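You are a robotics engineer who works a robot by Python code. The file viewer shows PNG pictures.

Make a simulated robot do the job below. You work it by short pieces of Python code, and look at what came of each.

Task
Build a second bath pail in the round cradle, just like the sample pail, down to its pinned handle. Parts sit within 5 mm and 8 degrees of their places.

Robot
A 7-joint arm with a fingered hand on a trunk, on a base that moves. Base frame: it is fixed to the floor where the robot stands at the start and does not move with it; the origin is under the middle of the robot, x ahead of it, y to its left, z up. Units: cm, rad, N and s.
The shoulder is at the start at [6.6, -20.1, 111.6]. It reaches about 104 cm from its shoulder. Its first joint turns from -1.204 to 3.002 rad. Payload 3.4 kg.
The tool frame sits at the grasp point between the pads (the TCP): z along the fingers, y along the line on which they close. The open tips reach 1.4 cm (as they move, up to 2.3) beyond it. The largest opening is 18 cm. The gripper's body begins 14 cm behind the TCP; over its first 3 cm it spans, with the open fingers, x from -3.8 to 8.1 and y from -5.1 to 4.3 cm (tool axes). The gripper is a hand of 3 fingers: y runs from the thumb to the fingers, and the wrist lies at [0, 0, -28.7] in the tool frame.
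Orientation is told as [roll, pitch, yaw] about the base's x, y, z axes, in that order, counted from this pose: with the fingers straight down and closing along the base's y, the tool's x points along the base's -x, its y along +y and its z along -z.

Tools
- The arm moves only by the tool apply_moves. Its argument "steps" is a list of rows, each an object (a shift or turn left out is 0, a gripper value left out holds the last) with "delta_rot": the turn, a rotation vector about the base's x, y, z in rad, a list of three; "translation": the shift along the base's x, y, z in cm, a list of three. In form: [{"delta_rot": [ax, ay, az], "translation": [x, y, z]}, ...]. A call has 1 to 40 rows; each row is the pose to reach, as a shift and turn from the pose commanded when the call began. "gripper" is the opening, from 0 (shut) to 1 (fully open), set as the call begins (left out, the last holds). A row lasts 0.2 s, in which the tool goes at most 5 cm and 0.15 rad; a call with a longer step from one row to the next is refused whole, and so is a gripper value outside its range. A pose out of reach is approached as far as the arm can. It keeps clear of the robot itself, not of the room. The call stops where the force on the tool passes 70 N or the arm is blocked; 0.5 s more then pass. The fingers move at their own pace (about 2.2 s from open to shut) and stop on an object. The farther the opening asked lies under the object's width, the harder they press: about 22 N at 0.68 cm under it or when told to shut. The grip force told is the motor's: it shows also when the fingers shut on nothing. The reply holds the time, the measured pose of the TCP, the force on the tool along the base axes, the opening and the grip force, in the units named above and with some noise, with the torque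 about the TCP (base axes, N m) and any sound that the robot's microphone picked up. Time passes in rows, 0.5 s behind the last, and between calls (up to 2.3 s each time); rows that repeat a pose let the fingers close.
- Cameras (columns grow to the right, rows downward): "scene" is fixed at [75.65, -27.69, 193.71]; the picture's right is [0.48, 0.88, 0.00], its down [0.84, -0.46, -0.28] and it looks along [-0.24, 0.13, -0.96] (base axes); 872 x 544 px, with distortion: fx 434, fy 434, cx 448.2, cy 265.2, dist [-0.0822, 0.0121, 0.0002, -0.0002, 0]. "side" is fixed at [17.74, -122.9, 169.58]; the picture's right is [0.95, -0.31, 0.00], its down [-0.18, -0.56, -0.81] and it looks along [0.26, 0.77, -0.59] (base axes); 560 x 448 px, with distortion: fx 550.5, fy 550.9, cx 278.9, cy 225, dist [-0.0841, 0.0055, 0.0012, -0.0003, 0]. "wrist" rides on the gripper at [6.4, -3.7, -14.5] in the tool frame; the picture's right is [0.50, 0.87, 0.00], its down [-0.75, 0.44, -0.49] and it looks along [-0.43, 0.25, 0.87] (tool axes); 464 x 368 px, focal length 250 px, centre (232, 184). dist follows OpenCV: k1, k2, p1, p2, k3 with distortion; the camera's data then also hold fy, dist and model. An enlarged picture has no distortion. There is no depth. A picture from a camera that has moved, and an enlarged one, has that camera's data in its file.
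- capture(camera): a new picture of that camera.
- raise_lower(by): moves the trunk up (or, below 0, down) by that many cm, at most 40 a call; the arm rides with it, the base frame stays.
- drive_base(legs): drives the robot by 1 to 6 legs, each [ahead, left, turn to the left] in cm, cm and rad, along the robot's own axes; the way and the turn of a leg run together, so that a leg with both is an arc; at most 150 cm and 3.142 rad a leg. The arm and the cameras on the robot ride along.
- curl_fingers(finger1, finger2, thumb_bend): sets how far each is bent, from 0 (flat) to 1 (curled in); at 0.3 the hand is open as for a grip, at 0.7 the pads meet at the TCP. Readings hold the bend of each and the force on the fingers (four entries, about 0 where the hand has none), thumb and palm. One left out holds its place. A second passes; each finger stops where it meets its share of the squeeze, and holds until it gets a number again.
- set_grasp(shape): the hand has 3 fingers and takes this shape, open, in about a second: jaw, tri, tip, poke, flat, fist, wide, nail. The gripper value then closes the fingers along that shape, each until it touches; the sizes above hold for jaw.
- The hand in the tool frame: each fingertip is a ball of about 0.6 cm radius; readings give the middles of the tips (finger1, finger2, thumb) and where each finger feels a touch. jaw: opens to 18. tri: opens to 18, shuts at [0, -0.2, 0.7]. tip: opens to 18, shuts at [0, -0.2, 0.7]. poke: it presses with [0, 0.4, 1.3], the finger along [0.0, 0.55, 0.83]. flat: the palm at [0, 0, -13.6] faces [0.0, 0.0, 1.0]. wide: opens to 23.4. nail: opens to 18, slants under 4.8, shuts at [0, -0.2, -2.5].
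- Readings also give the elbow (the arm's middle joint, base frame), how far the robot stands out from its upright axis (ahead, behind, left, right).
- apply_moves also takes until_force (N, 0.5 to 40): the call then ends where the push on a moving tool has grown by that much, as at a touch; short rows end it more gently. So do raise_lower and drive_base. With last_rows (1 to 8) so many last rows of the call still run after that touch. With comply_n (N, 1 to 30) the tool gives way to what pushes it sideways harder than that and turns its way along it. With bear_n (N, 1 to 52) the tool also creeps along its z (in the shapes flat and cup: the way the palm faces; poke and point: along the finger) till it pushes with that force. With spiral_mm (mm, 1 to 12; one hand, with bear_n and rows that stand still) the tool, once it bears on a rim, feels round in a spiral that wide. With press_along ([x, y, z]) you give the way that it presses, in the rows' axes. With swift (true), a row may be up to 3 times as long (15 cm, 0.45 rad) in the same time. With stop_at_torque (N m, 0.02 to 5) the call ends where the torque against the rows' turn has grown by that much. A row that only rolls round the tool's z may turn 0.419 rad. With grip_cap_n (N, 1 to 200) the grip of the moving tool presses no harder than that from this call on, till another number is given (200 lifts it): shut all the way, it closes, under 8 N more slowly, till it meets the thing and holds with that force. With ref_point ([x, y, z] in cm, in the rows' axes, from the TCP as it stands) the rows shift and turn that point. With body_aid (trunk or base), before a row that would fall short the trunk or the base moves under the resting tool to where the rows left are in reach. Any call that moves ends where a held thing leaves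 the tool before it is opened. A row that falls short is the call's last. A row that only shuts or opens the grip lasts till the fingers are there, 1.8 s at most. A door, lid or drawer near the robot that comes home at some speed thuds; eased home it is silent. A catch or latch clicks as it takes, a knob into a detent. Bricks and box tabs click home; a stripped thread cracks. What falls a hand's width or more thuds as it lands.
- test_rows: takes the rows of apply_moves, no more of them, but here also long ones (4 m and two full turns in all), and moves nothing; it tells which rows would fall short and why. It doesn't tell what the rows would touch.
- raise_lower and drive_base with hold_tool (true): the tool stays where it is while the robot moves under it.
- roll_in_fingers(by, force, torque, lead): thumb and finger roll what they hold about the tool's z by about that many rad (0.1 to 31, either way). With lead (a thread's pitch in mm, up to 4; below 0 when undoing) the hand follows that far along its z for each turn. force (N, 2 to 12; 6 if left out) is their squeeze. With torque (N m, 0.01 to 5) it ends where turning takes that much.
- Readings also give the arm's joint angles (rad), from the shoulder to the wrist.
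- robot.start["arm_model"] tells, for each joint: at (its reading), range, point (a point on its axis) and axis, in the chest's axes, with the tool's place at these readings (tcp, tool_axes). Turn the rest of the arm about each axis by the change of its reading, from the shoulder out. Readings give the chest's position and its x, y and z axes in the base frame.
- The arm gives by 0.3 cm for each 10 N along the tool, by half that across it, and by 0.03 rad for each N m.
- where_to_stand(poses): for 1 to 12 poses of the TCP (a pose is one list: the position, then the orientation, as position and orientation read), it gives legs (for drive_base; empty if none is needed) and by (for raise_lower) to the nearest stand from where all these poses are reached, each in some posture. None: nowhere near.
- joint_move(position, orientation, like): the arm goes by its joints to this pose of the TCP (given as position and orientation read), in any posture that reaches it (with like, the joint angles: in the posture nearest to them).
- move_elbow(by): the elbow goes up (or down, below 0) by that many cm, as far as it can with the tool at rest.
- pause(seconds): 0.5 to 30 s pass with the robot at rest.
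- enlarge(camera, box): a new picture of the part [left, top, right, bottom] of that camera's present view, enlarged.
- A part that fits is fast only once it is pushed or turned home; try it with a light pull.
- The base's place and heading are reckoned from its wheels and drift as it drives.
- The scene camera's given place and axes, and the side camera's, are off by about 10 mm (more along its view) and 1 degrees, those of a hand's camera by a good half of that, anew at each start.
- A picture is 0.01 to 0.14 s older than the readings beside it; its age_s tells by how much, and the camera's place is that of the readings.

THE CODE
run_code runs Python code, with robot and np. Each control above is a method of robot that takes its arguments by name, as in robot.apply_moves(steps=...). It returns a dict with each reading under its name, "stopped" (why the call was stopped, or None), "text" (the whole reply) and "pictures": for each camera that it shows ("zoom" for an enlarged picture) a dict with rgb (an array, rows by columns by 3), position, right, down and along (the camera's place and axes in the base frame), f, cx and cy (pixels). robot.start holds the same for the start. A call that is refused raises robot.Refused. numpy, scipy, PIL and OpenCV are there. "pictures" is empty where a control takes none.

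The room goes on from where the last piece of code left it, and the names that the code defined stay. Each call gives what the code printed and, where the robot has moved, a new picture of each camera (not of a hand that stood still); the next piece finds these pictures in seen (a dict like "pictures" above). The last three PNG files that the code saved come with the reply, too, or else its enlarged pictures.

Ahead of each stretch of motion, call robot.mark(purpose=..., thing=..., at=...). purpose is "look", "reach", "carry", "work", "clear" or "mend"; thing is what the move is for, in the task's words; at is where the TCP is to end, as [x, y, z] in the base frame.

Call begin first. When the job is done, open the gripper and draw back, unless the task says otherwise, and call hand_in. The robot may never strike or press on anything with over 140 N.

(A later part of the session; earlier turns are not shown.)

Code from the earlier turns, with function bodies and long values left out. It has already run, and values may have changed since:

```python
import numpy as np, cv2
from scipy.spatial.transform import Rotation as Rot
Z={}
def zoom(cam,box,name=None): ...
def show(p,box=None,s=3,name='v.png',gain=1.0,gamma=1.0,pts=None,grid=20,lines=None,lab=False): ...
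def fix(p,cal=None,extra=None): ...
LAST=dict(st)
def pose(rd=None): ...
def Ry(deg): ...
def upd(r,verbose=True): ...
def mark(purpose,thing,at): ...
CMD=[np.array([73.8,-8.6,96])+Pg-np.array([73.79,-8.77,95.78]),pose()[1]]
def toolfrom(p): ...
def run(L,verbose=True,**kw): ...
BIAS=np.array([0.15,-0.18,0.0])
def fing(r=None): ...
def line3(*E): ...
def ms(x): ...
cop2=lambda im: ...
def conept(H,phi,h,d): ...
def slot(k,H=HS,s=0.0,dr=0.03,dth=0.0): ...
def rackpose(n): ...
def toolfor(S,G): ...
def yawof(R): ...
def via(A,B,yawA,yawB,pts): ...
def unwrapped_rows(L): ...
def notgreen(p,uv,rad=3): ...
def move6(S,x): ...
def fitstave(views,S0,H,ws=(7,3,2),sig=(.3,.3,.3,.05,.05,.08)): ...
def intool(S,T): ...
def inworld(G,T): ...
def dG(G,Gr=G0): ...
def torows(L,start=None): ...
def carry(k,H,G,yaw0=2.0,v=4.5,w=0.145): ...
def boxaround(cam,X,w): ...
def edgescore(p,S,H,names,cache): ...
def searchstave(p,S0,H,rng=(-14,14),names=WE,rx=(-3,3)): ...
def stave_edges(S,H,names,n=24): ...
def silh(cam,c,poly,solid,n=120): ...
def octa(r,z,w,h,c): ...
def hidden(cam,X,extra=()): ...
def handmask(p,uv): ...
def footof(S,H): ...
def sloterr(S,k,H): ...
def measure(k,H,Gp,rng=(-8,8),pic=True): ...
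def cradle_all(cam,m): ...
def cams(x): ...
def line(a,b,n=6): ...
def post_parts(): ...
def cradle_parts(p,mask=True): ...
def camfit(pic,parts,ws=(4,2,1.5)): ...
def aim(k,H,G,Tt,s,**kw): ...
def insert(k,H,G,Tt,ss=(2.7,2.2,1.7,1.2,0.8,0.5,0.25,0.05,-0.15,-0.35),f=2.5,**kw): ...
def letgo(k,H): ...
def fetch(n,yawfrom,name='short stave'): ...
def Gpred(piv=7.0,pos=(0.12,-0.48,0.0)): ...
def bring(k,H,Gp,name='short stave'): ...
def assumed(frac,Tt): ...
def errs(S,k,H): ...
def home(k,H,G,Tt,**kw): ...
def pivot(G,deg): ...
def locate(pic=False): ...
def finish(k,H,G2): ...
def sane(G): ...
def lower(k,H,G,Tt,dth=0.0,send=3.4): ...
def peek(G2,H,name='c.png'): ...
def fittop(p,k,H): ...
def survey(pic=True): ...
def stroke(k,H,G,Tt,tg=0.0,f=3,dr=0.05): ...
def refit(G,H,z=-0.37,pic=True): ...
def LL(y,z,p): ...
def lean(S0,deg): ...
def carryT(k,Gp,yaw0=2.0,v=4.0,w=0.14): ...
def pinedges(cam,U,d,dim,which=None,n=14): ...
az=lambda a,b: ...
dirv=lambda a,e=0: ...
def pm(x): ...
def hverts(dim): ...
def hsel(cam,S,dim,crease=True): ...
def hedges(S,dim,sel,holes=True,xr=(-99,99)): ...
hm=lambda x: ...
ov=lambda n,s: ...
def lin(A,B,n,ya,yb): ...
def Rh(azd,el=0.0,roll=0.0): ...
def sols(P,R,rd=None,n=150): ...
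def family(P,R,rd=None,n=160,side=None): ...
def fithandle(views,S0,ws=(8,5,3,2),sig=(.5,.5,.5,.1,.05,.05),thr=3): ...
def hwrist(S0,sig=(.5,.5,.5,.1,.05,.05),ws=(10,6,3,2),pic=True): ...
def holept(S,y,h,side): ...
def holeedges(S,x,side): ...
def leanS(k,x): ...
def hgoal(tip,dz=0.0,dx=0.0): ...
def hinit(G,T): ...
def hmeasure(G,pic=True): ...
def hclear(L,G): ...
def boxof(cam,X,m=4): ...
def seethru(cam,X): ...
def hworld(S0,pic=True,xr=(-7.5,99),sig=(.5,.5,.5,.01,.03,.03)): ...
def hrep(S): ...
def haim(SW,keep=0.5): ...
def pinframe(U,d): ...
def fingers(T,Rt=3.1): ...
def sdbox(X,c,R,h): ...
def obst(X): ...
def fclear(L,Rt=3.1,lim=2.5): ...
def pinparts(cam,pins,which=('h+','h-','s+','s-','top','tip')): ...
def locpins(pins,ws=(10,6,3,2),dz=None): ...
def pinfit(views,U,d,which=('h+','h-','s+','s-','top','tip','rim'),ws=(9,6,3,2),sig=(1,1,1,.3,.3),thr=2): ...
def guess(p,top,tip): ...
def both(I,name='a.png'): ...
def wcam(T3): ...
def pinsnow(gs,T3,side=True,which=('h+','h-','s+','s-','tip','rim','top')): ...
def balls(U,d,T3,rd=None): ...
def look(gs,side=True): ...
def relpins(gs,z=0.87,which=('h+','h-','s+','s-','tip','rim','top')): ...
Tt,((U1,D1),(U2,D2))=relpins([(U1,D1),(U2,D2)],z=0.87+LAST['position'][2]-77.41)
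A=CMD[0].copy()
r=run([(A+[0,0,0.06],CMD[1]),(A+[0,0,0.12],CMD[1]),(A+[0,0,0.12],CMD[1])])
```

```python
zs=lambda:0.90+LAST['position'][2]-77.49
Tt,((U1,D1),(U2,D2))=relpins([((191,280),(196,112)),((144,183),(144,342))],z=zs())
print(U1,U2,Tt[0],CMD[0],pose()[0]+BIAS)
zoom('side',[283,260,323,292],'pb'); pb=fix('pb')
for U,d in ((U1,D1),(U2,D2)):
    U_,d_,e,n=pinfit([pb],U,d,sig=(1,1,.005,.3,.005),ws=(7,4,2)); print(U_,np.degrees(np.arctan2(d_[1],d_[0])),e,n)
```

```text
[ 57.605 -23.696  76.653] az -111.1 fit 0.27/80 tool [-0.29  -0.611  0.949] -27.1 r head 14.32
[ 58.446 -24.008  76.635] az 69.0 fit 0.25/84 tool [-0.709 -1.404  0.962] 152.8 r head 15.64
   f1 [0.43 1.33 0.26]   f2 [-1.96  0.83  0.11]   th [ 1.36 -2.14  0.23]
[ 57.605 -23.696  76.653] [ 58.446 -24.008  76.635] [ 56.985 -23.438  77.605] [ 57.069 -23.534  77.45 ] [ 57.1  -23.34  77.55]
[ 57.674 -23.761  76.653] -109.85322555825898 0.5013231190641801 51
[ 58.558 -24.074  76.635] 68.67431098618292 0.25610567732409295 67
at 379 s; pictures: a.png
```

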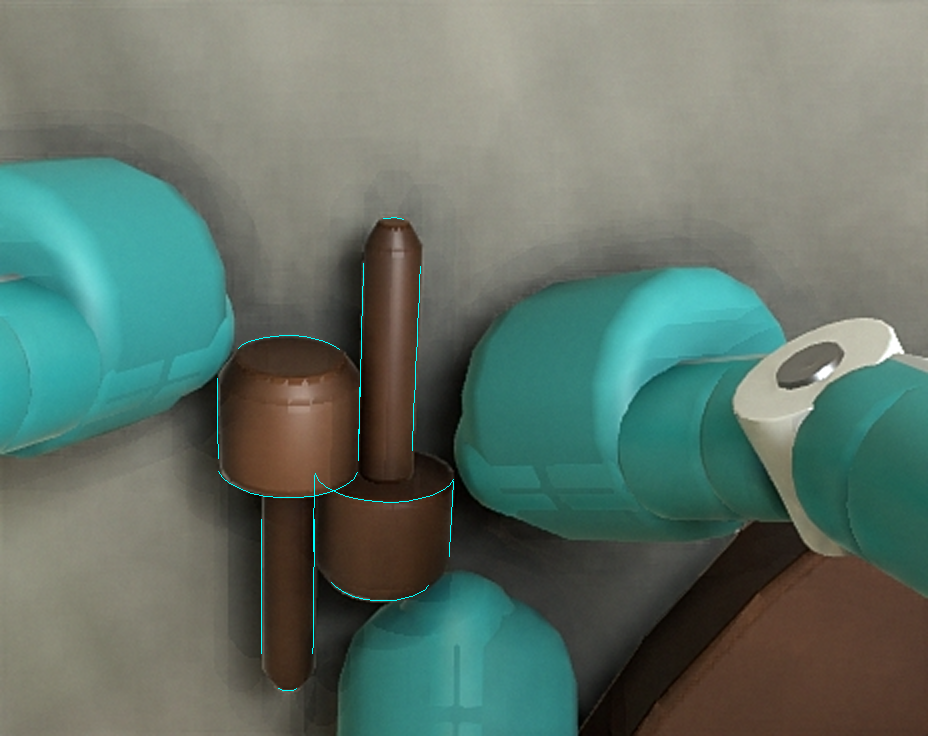

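```python
r=upd(robot.curl_fingers(finger1=0.672,finger2=0.57),False); fing()
def run2(L,**kw):
    "as run, but goes on where the hand only thinks that it has lost something"
    r=run(L,**kw)
    if r['stopped'] and 'held thing left' in r['stopped']:
        CMD[:]=[pose()[0]+BIAS,pose()[1]]; j=int(np.argmin([np.linalg.norm(p-CMD[0]) for p,_ in L])); r=run(L[min(j+1,len(L)-1):],**kw)
    return r
n1=np.cross([0,0,-1.],D1); goal=U1+1.55*D1; dt=goal-Tt[0]; dt[2]=0; A=CMD[0].copy(); A[:2]+=0.5*(pose()[0]+BIAS-CMD[0])[:2]; R0=CMD[1].copy(); Rg=Ry(38.0); d=Rot.from_matrix(Rg@R0.T).as_rotvec()
mark('reach','pin',A+dt)
L=[(A+[0,0,h]+dt*f,Rot.from_rotvec(d*f).as_matrix()@R0) for f,h in ((0.03,.2),(0.2,.28),(0.5,.28),(0.8,.25),(0.95,.2),(1,.18),(1,.18))]
r=run2(L); fing()
Tt,((U1,D1),(U2,D2))=relpins([(U1,D1),(U2,D2)],z=zs())
```

```text
tips [[1.05, 0.58, 0.69], [-3.8, 2.18, 0.91], [-0.05, -2.96, 0.7]] ff [0.1, 0.9, 0.1, 0.0, 0.0, 0.0] touch [None, [-4.0, 2.18, 1.53], None] bend [0.67, 0.53, 0.6] meanF [-0.26, -0.16, 0.79]
t 381.5 P [ 57.09 -24.99  77.78] O [ 0.17 -0.29 38.22] F [-0.4, -0.3, 0.2] M [-0.02, 0.04, 0.03] w 2.33 ff 0.1 stop None
   err [0.099 0.066 0.15 ] [ 0.31 -0.12  0.22]
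   tips [[1.05, 0.58, 0.69], [-3.23, 1.8, 0.84], [-0.05, -2.96, 0.7]] ff [0.0, 0.0, 0.1, 0.0, 0.0, 0.0] touch None bend [0.67, 0.56, 0.6] meanF None
[ 57.646 -23.711  76.646] az -111.8 fit 0.46/83 tool [-1.325  0.738  1.196] -30.0 r head 14.36
[ 58.469 -24.04   76.628] az 68.8 fit 0.26/73 tool [-1.767 -0.03   1.212] 149.5 r head 15.68
   f1 [2.23 1.19 0.5 ]   f2 [-2.35 -0.04  0.37]   th [ 3.04 -2.72  0.48]
at 382 s; pictures: scene, wrist, side, a.png
```

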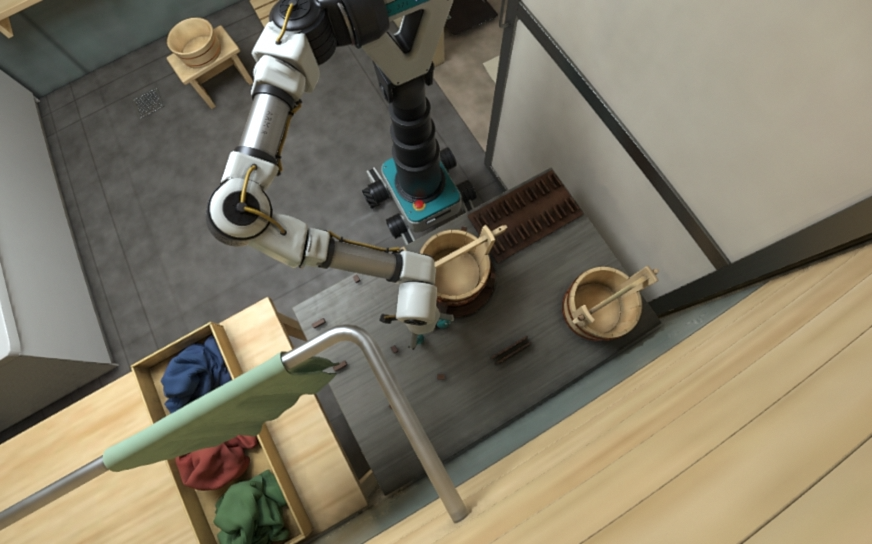

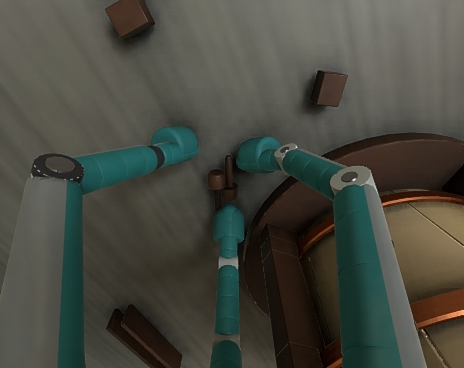

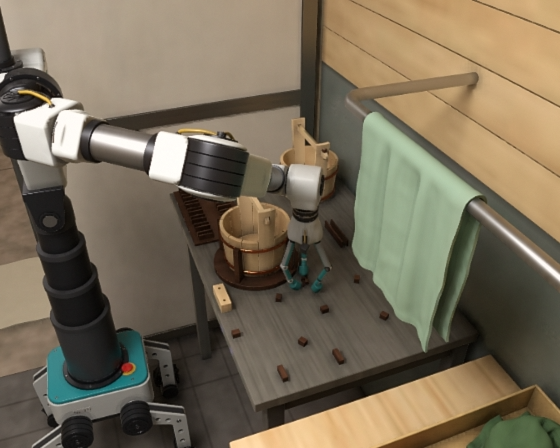

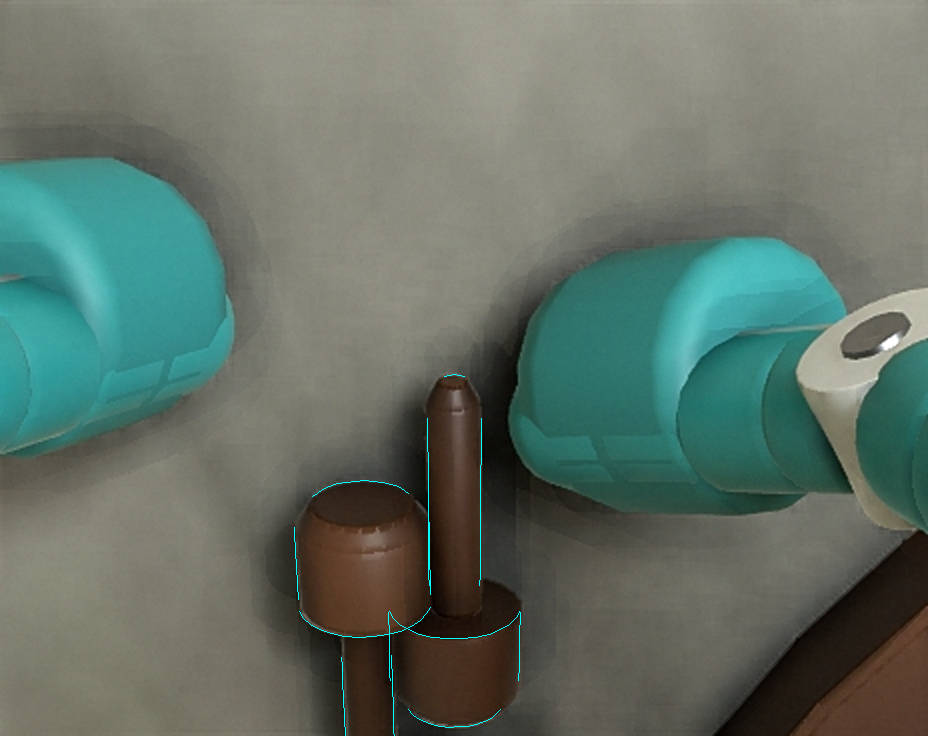

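```python
r=upd(robot.curl_fingers(finger1=0.68,thumb_bend=0.68),False); fing()
A=CMD[0].copy(); r=run2([(A+[0,0,-h],CMD[1]) for h in (0.08,0.15,0.2,0.2)]); fing()
Tt,((U1,D1),(U2,D2))=relpins([(U1,D1),(U2,D2)],z=zs())
zoom('side',boxof('side',[U1+[3.2,-1,1.5],U1-[3.2,2,1.5]],2),'pb'); show(fix('pb'),s=1.8,name='b.png',grid=0,gain=1.5)
```

```text
tips [[0.85, 0.52, 0.68], [-3.23, 1.8, 0.84], [0.01, -1.09, 0.74]] ff [0.1, 0.0, 0.0, 0.1, 0.0, 0.0] touch None bend [0.68, 0.56, 0.68] meanF [0.12, -0.18, 0.28]
t 383.5 P [ 56.9  -25.03  77.68] O [ 0.11 -0.29 38.22] F [0.4, 1.2, 0.3] M [0.0, 0.0, 0.02] w 0.38 ff 0.1 stop None
   err [-0.091  0.026  0.25 ] [ 0.27 -0.15  0.22]
   tips [[0.85, 0.52, 0.68], [-3.23, 1.8, 0.84], [0.01, -1.09, 0.74]] ff [0.1, 0.0, 0.0, 0.1, 0.0, 0.1] touch None bend [0.68, 0.56, 0.68] meanF None
[ 57.671 -23.775  76.646] az -111.5 fit 0.36/70 tool [-1.413  0.757  1.099] -30.3 r head 14.43
[ 58.508 -24.104  76.625] az 68.9 fit 0.24/61 tool [-1.867 -0.019  1.12 ] 149.4 r head 15.76
   f1 [2.16 1.09 0.41]   f2 [-2.26 -0.02  0.27]   th [ 2.25 -1.02  0.35]
at 384 s; pictures: scene, wrist, side, a.png, b.png
```

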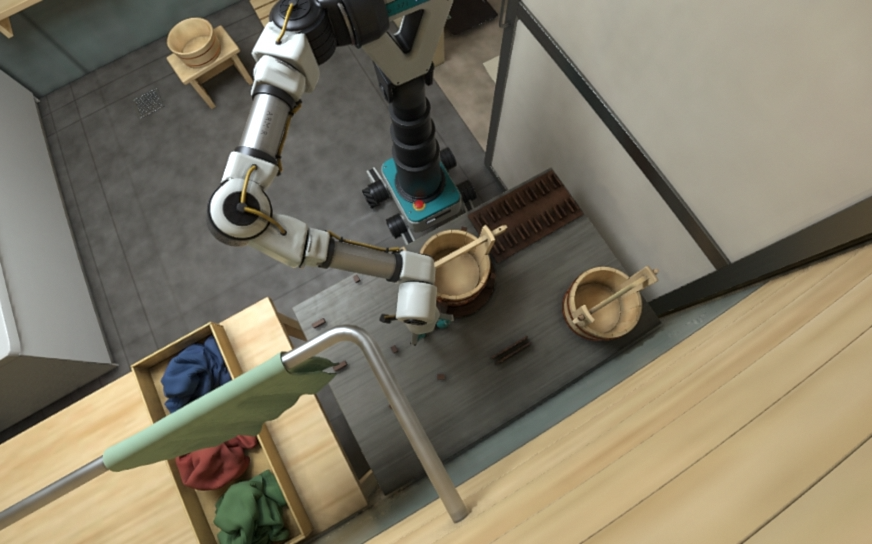

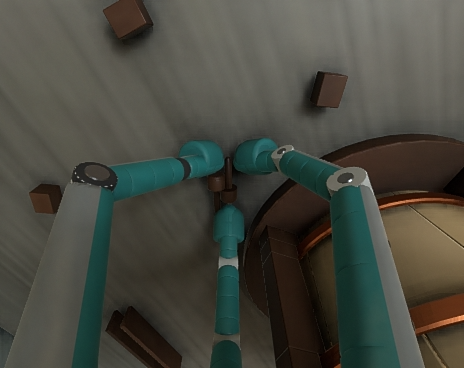

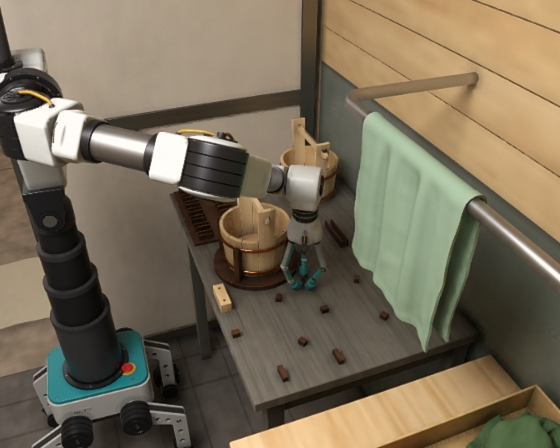

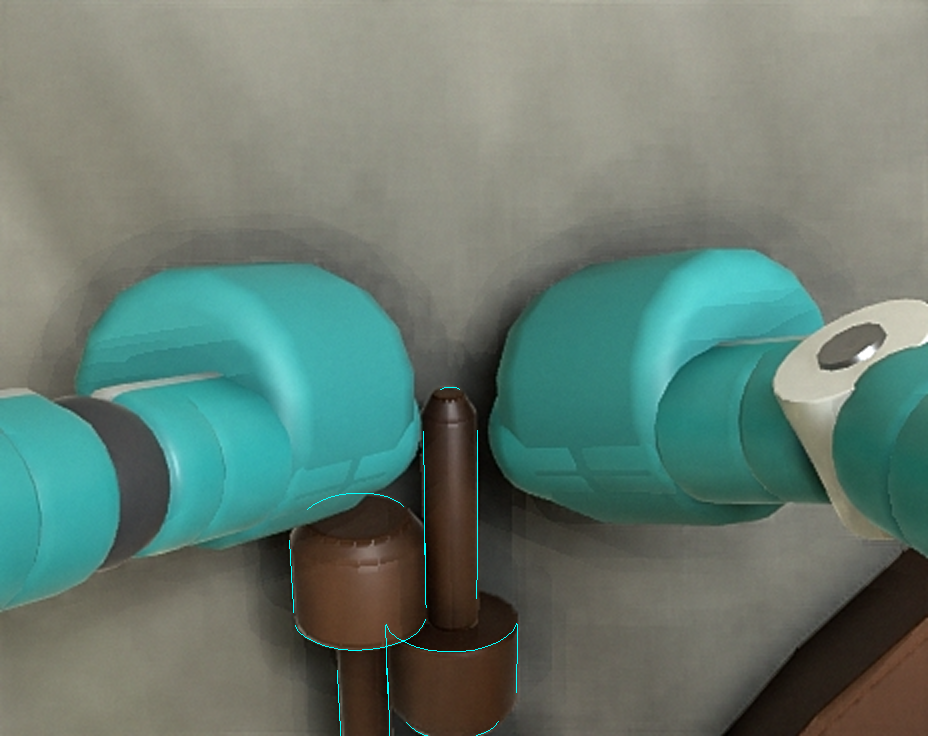

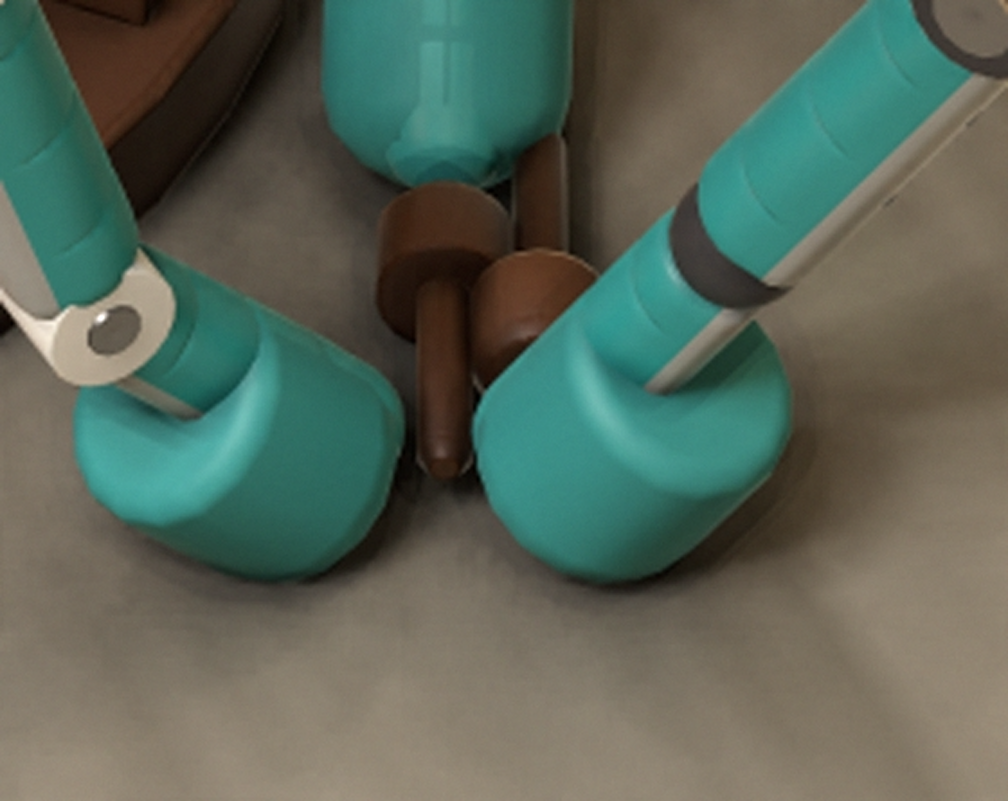

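```python
A=CMD[0].copy(); dt=-0.17*D1+[0,0,-0.15]; r=run2([(A+dt*f,CMD[1]) for f in (0.4,0.8,1,1)],grip_cap_n=8); fing()
if LAST['position'][2]<77.62 and max(LAST['finger forces'][0],LAST['finger forces'][4])<0.3:
    r=upd(robot.curl_fingers(finger1=0.715,thumb_bend=0.712),False); fing()
zoom('wrist',[175,115,285,213],'wq'); show(fix('wq'),s=2,name='a.png',grid=50,gain=1.6)
zoom('side',boxof('side',[U1+[3.2,-1,1.5],U1-[3.2,2,1.5]],2),'pb'); show(fix('pb'),s=1.8,name='b.png',grid=0,gain=1.5)
```

```text
t 385.0 P [ 57.11 -24.93  77.48] O [ 0.17 -0.29 38.22] F [0.4, 0.3, 1.4] M [0.0, -0.04, 0.01] w 0.48 ff 0.4 stop None
   err [ 0.057 -0.033  0.2  ] [ 0.31 -0.12  0.22]
   tips [[1.02, 0.6, 0.7], [-3.19, 1.82, 0.7], [0.01, -1.09, 0.74]] ff [0.7, 0.0, 0.0, 0.1, 0.0, 0.0] touch [[1.03, 0.36, 1.54], None, None] bend [0.68, 0.56, 0.68] meanF None
at 385 s; pictures: scene, wrist, side, a.png, b.png
```

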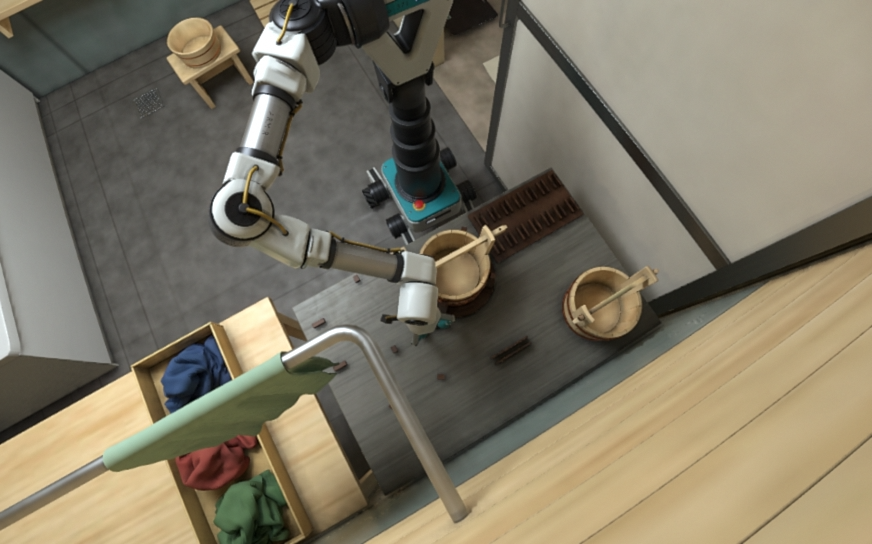

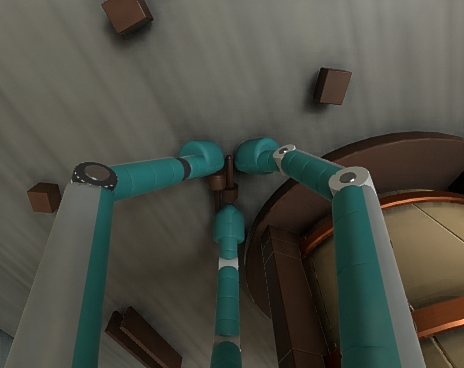

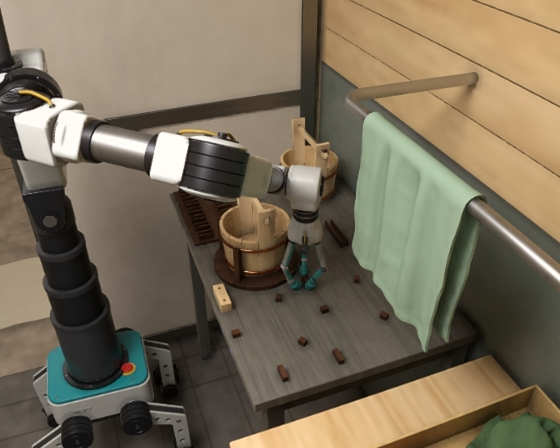

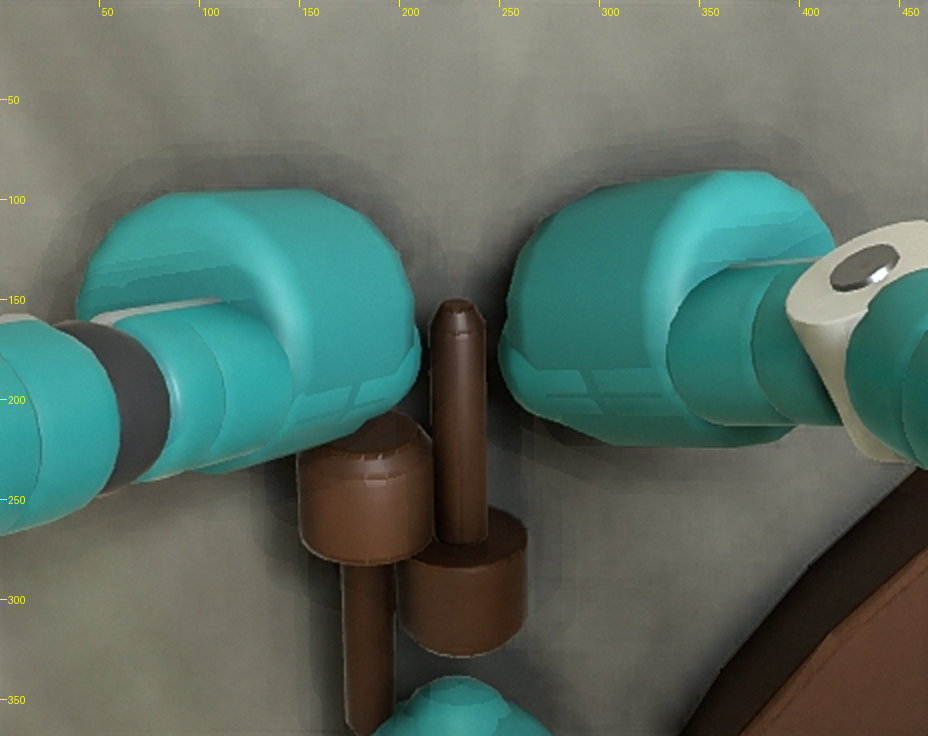

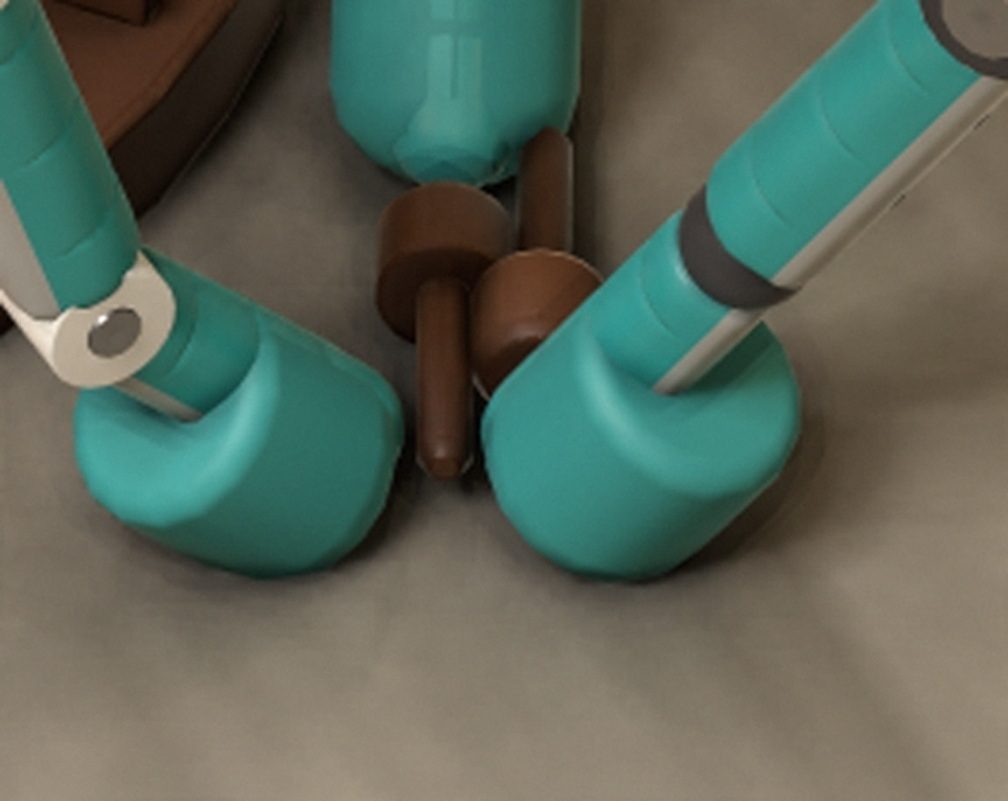

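```python
r=upd(robot.curl_fingers(finger1=0.712,thumb_bend=0.712),False); fing()
zoom('wrist',[175,115,285,213],'wq'); show(fix('wq'),s=2,name='a.png',grid=50,gain=1.6)
zoom('side',boxof('side',[U1+[3.2,-1,1.5],U1-[3.2,2,1.5]],2),'pb'); show(fix('pb'),s=1.8,name='b.png',grid=0,gain=1.5)
```

```text
tips [[0.53, 0.2, 0.6], [-3.28, 1.77, 0.71], [0.09, -0.29, 0.63]] ff [4.7, 0.1, 0.1, 0.0, 4.6, 0.0] touch [[0.38, 0.0, 1.21], None, [0.19, -0.25, 1.16]] bend [0.7, 0.56, 0.71] meanF [0.06, -0.15, 1.12]
at 386 s; pictures: scene, wrist, side, a.png, b.png
```

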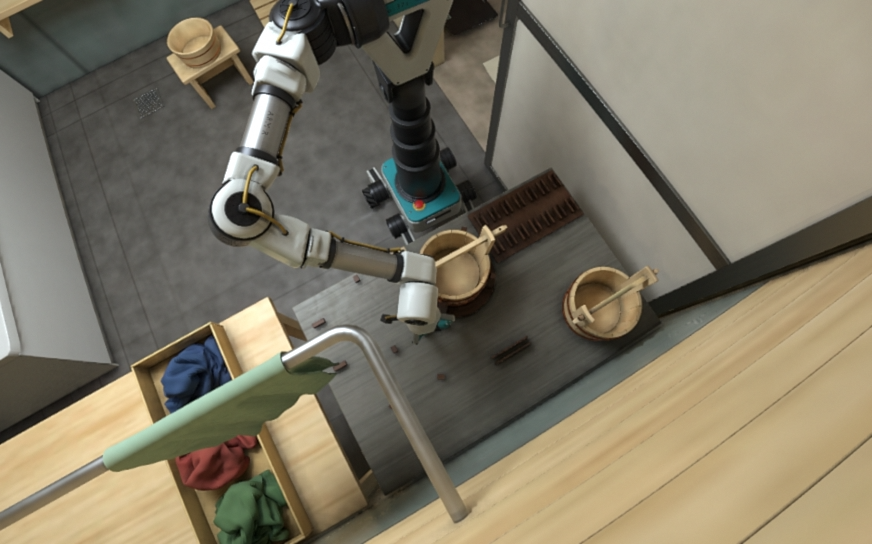

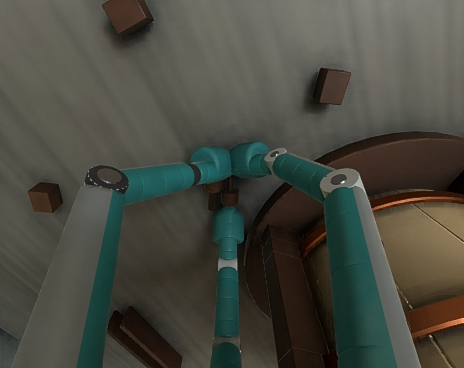

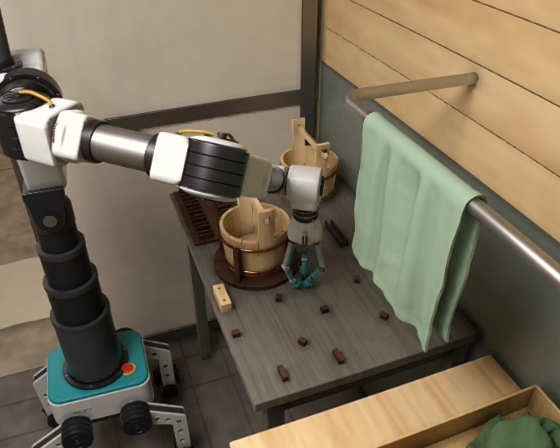

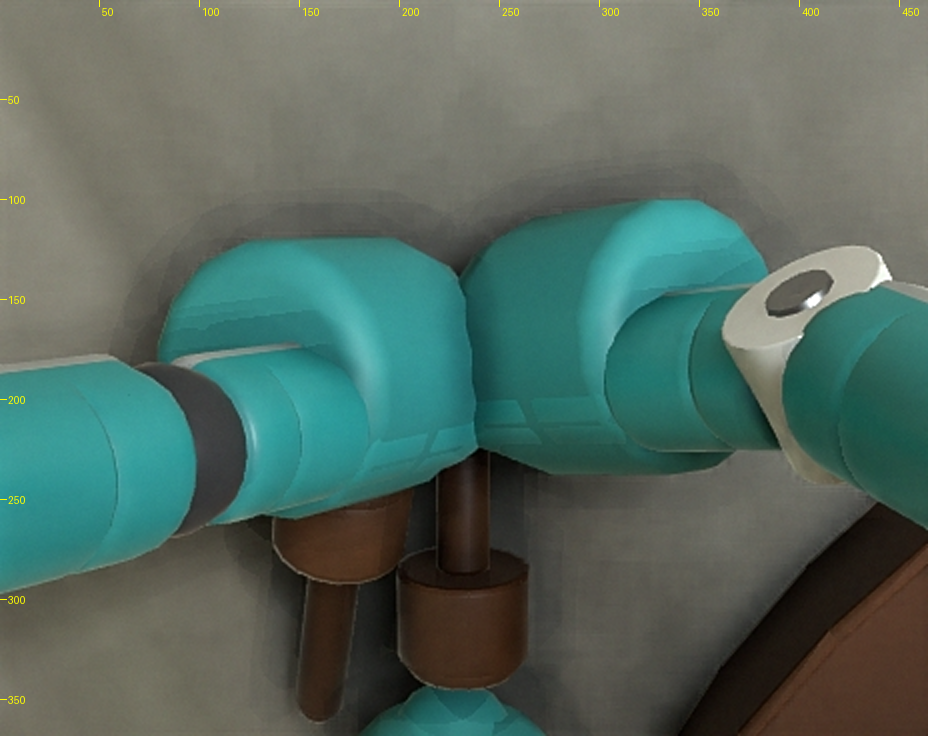

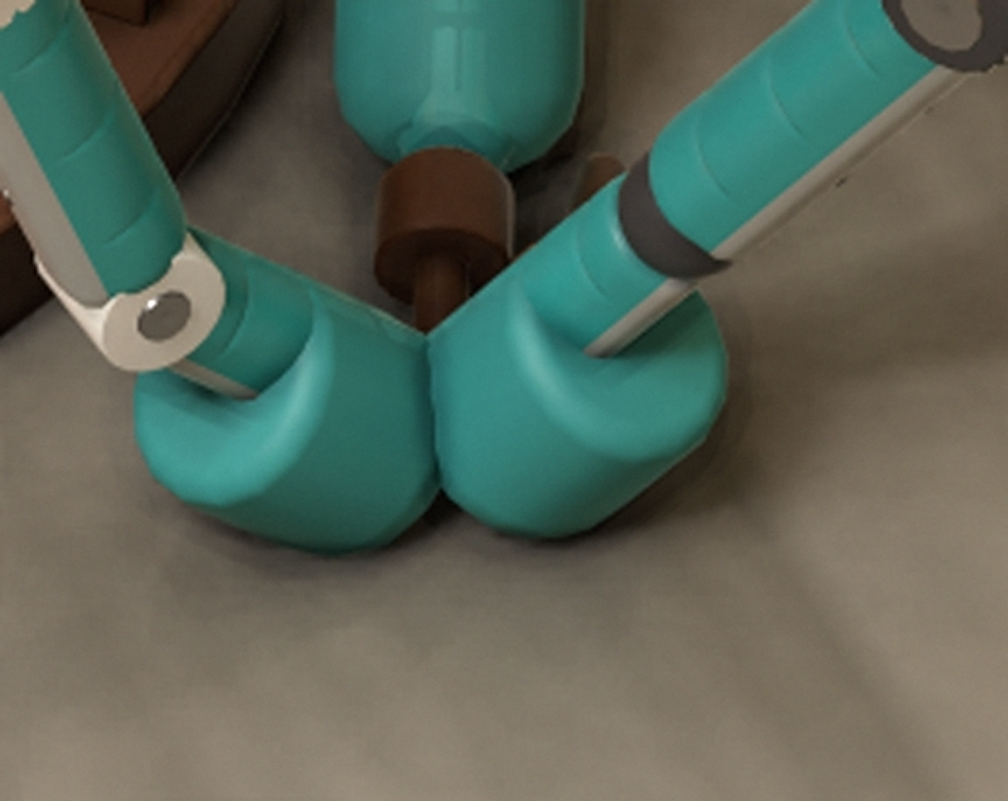

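```python
A=CMD[0].copy(); mark('carry','pin',A+[1,-4,0]); r=run([(A+[0,0,h],CMD[1]) for h in (0.15,0.5,1.0,1.5,1.8)]); fing()
zoom('wrist',[175,115,285,213],'wq'); show(fix('wq'),s=2,name='a.png',grid=50,gain=1.6)
zoom('side',boxof('side',[U1+[3.2,-1,3],U1-[3.2,2,1.5]],2),'pb'); show(fix('pb'),s=1.8,name='b.png',grid=0,gain=1.5)
```

```text
t 387.2 P [ 57.21 -24.87  77.78] O [ 0.17 -0.29 38.22] F [-0.5, 0.0, 0.5] M [0.01, 0.02, -0.01] w 0.02 ff 0.1 stop stopped in row 4: the held thing left the tool; the commanded pose is now the measured one
   err [0.157 0.027 0.   ] [ 0.31 -0.12  0.22]
   tips [[0.48, 0.15, 0.65], [-3.28, 1.77, 0.71], [-0.05, -0.44, 0.68]] ff [0.0, 0.1, 0.0, 0.0, 0.1, 0.0] touch None bend [0.7, 0.56, 0.7] meanF None
at 387 s; pictures: scene, wrist, side, a.png, b.png
```

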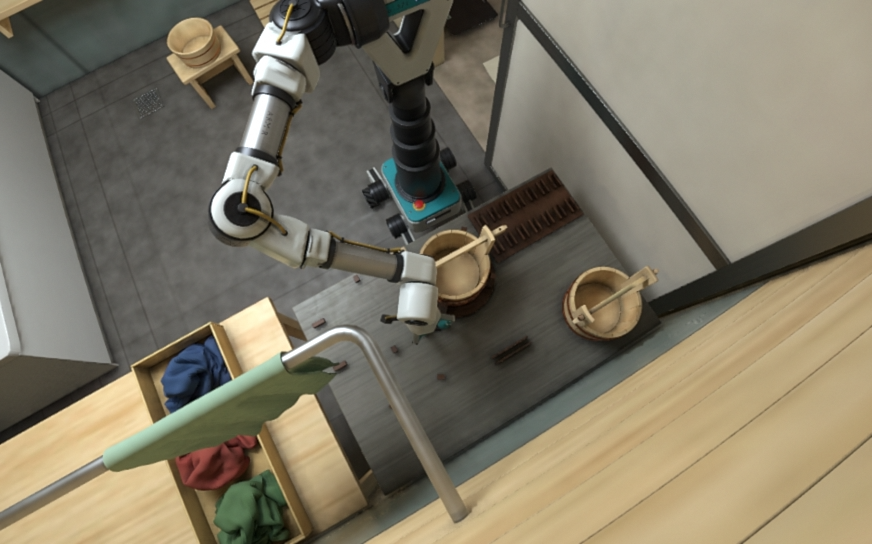

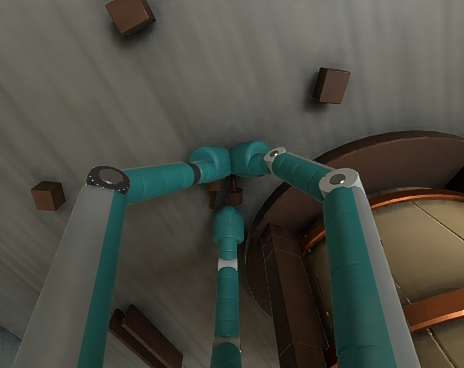

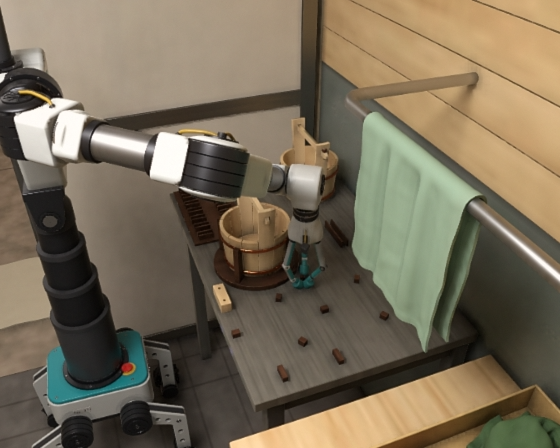

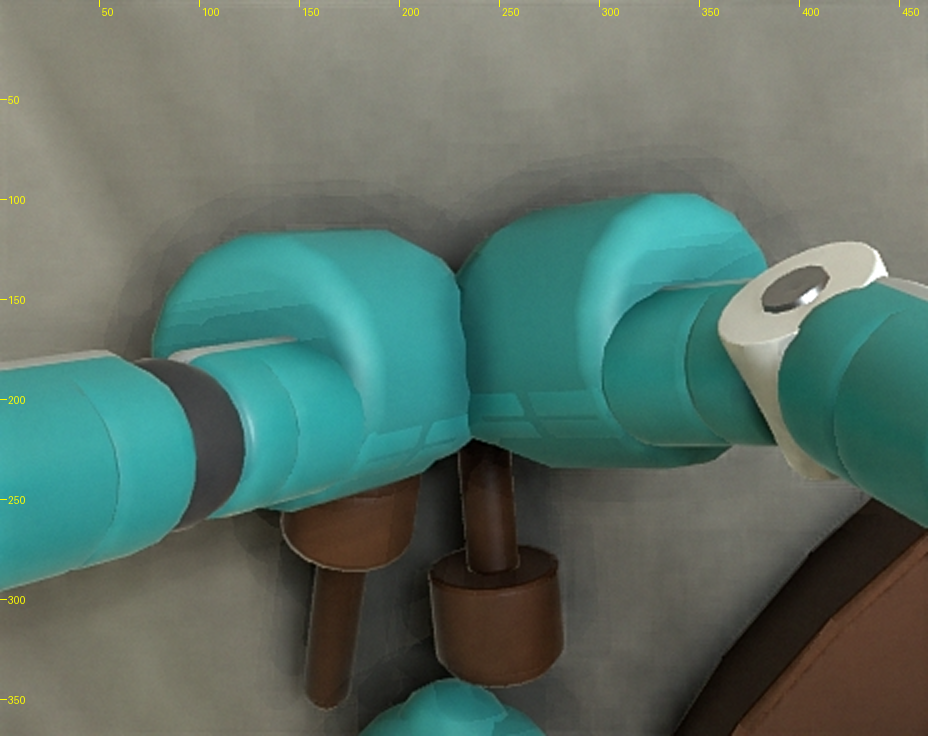

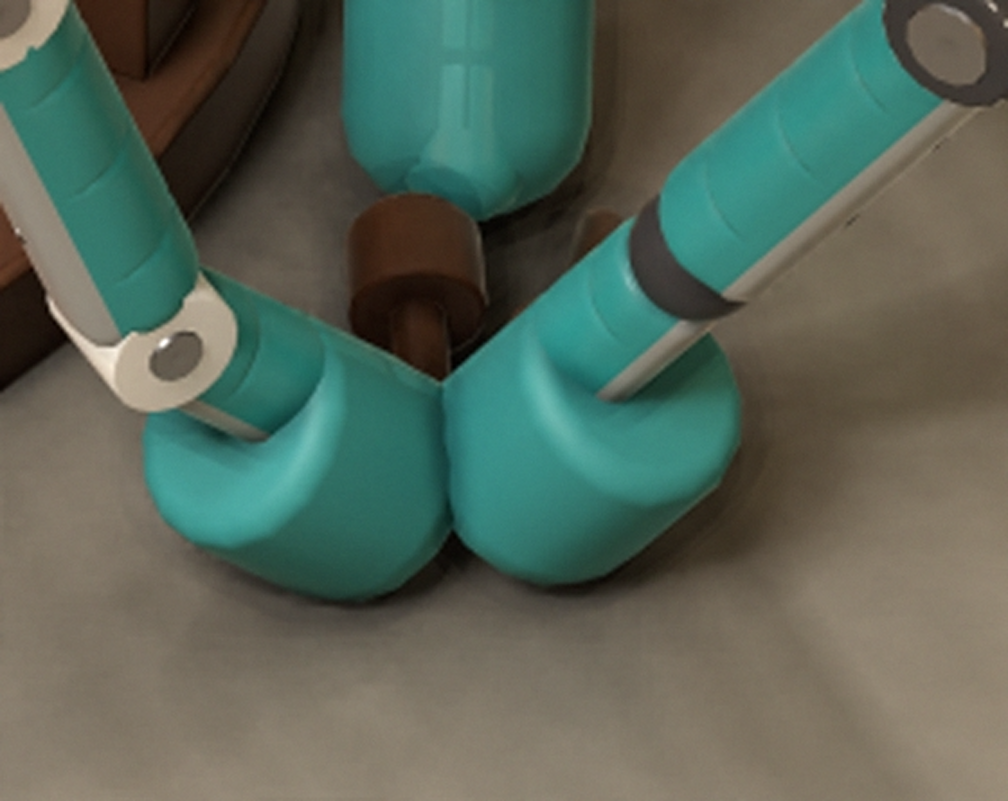

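```python
CMD[:]=[pose()[0]+BIAS-[0.05,0,0.1],CMD[1]]
mark('mend','pin',CMD[0]+3.2*D1)
r=upd(robot.curl_fingers(finger1=0.678,thumb_bend=0.678),False); fing()
def relpins(gs,z=0.87,which=('h+','h-','s+','s-','tip','rim','top'),box=[175,115,285,213]):
    zoom('wrist',box,'wq'); T=toolfrom(Z['wq']); T=(np.r_[T[0][:2],76.645+z],T[1]); res=pinsnow(gs,T,False,which); balls(*res[0],T); return T,res
Tt,((U1,D1),(U2,D2))=relpins([((250,322),(238,165)),((177,222),(164,352))],z=zs())
```

```text
tips [[1.08, 0.69, 0.68], [-3.28, 1.77, 0.71], [-0.02, -1.29, 0.83]] ff [0.1, 0.1, 0.0, 0.0, 0.1, 0.0] touch None bend [0.67, 0.56, 0.68] meanF [0.05, 0.13, 0.15]
[ 57.66  -23.316  76.646] az -106.9 fit 0.39/61 tool [-1.319  1.164  1.186] -34.9 r head 14.03
[ 58.777 -24.312  76.645] az 60.1 fit 0.42/55 tool [-1.581 -0.31   1.186] 158.1 r head 16.01
   f1 [2.3  1.14 0.49]   f2 [-2.12 -0.65  0.49]   th [ 2.57 -1.41  0.35]
at 388 s; pictures: scene, wrist, side, a.png
```

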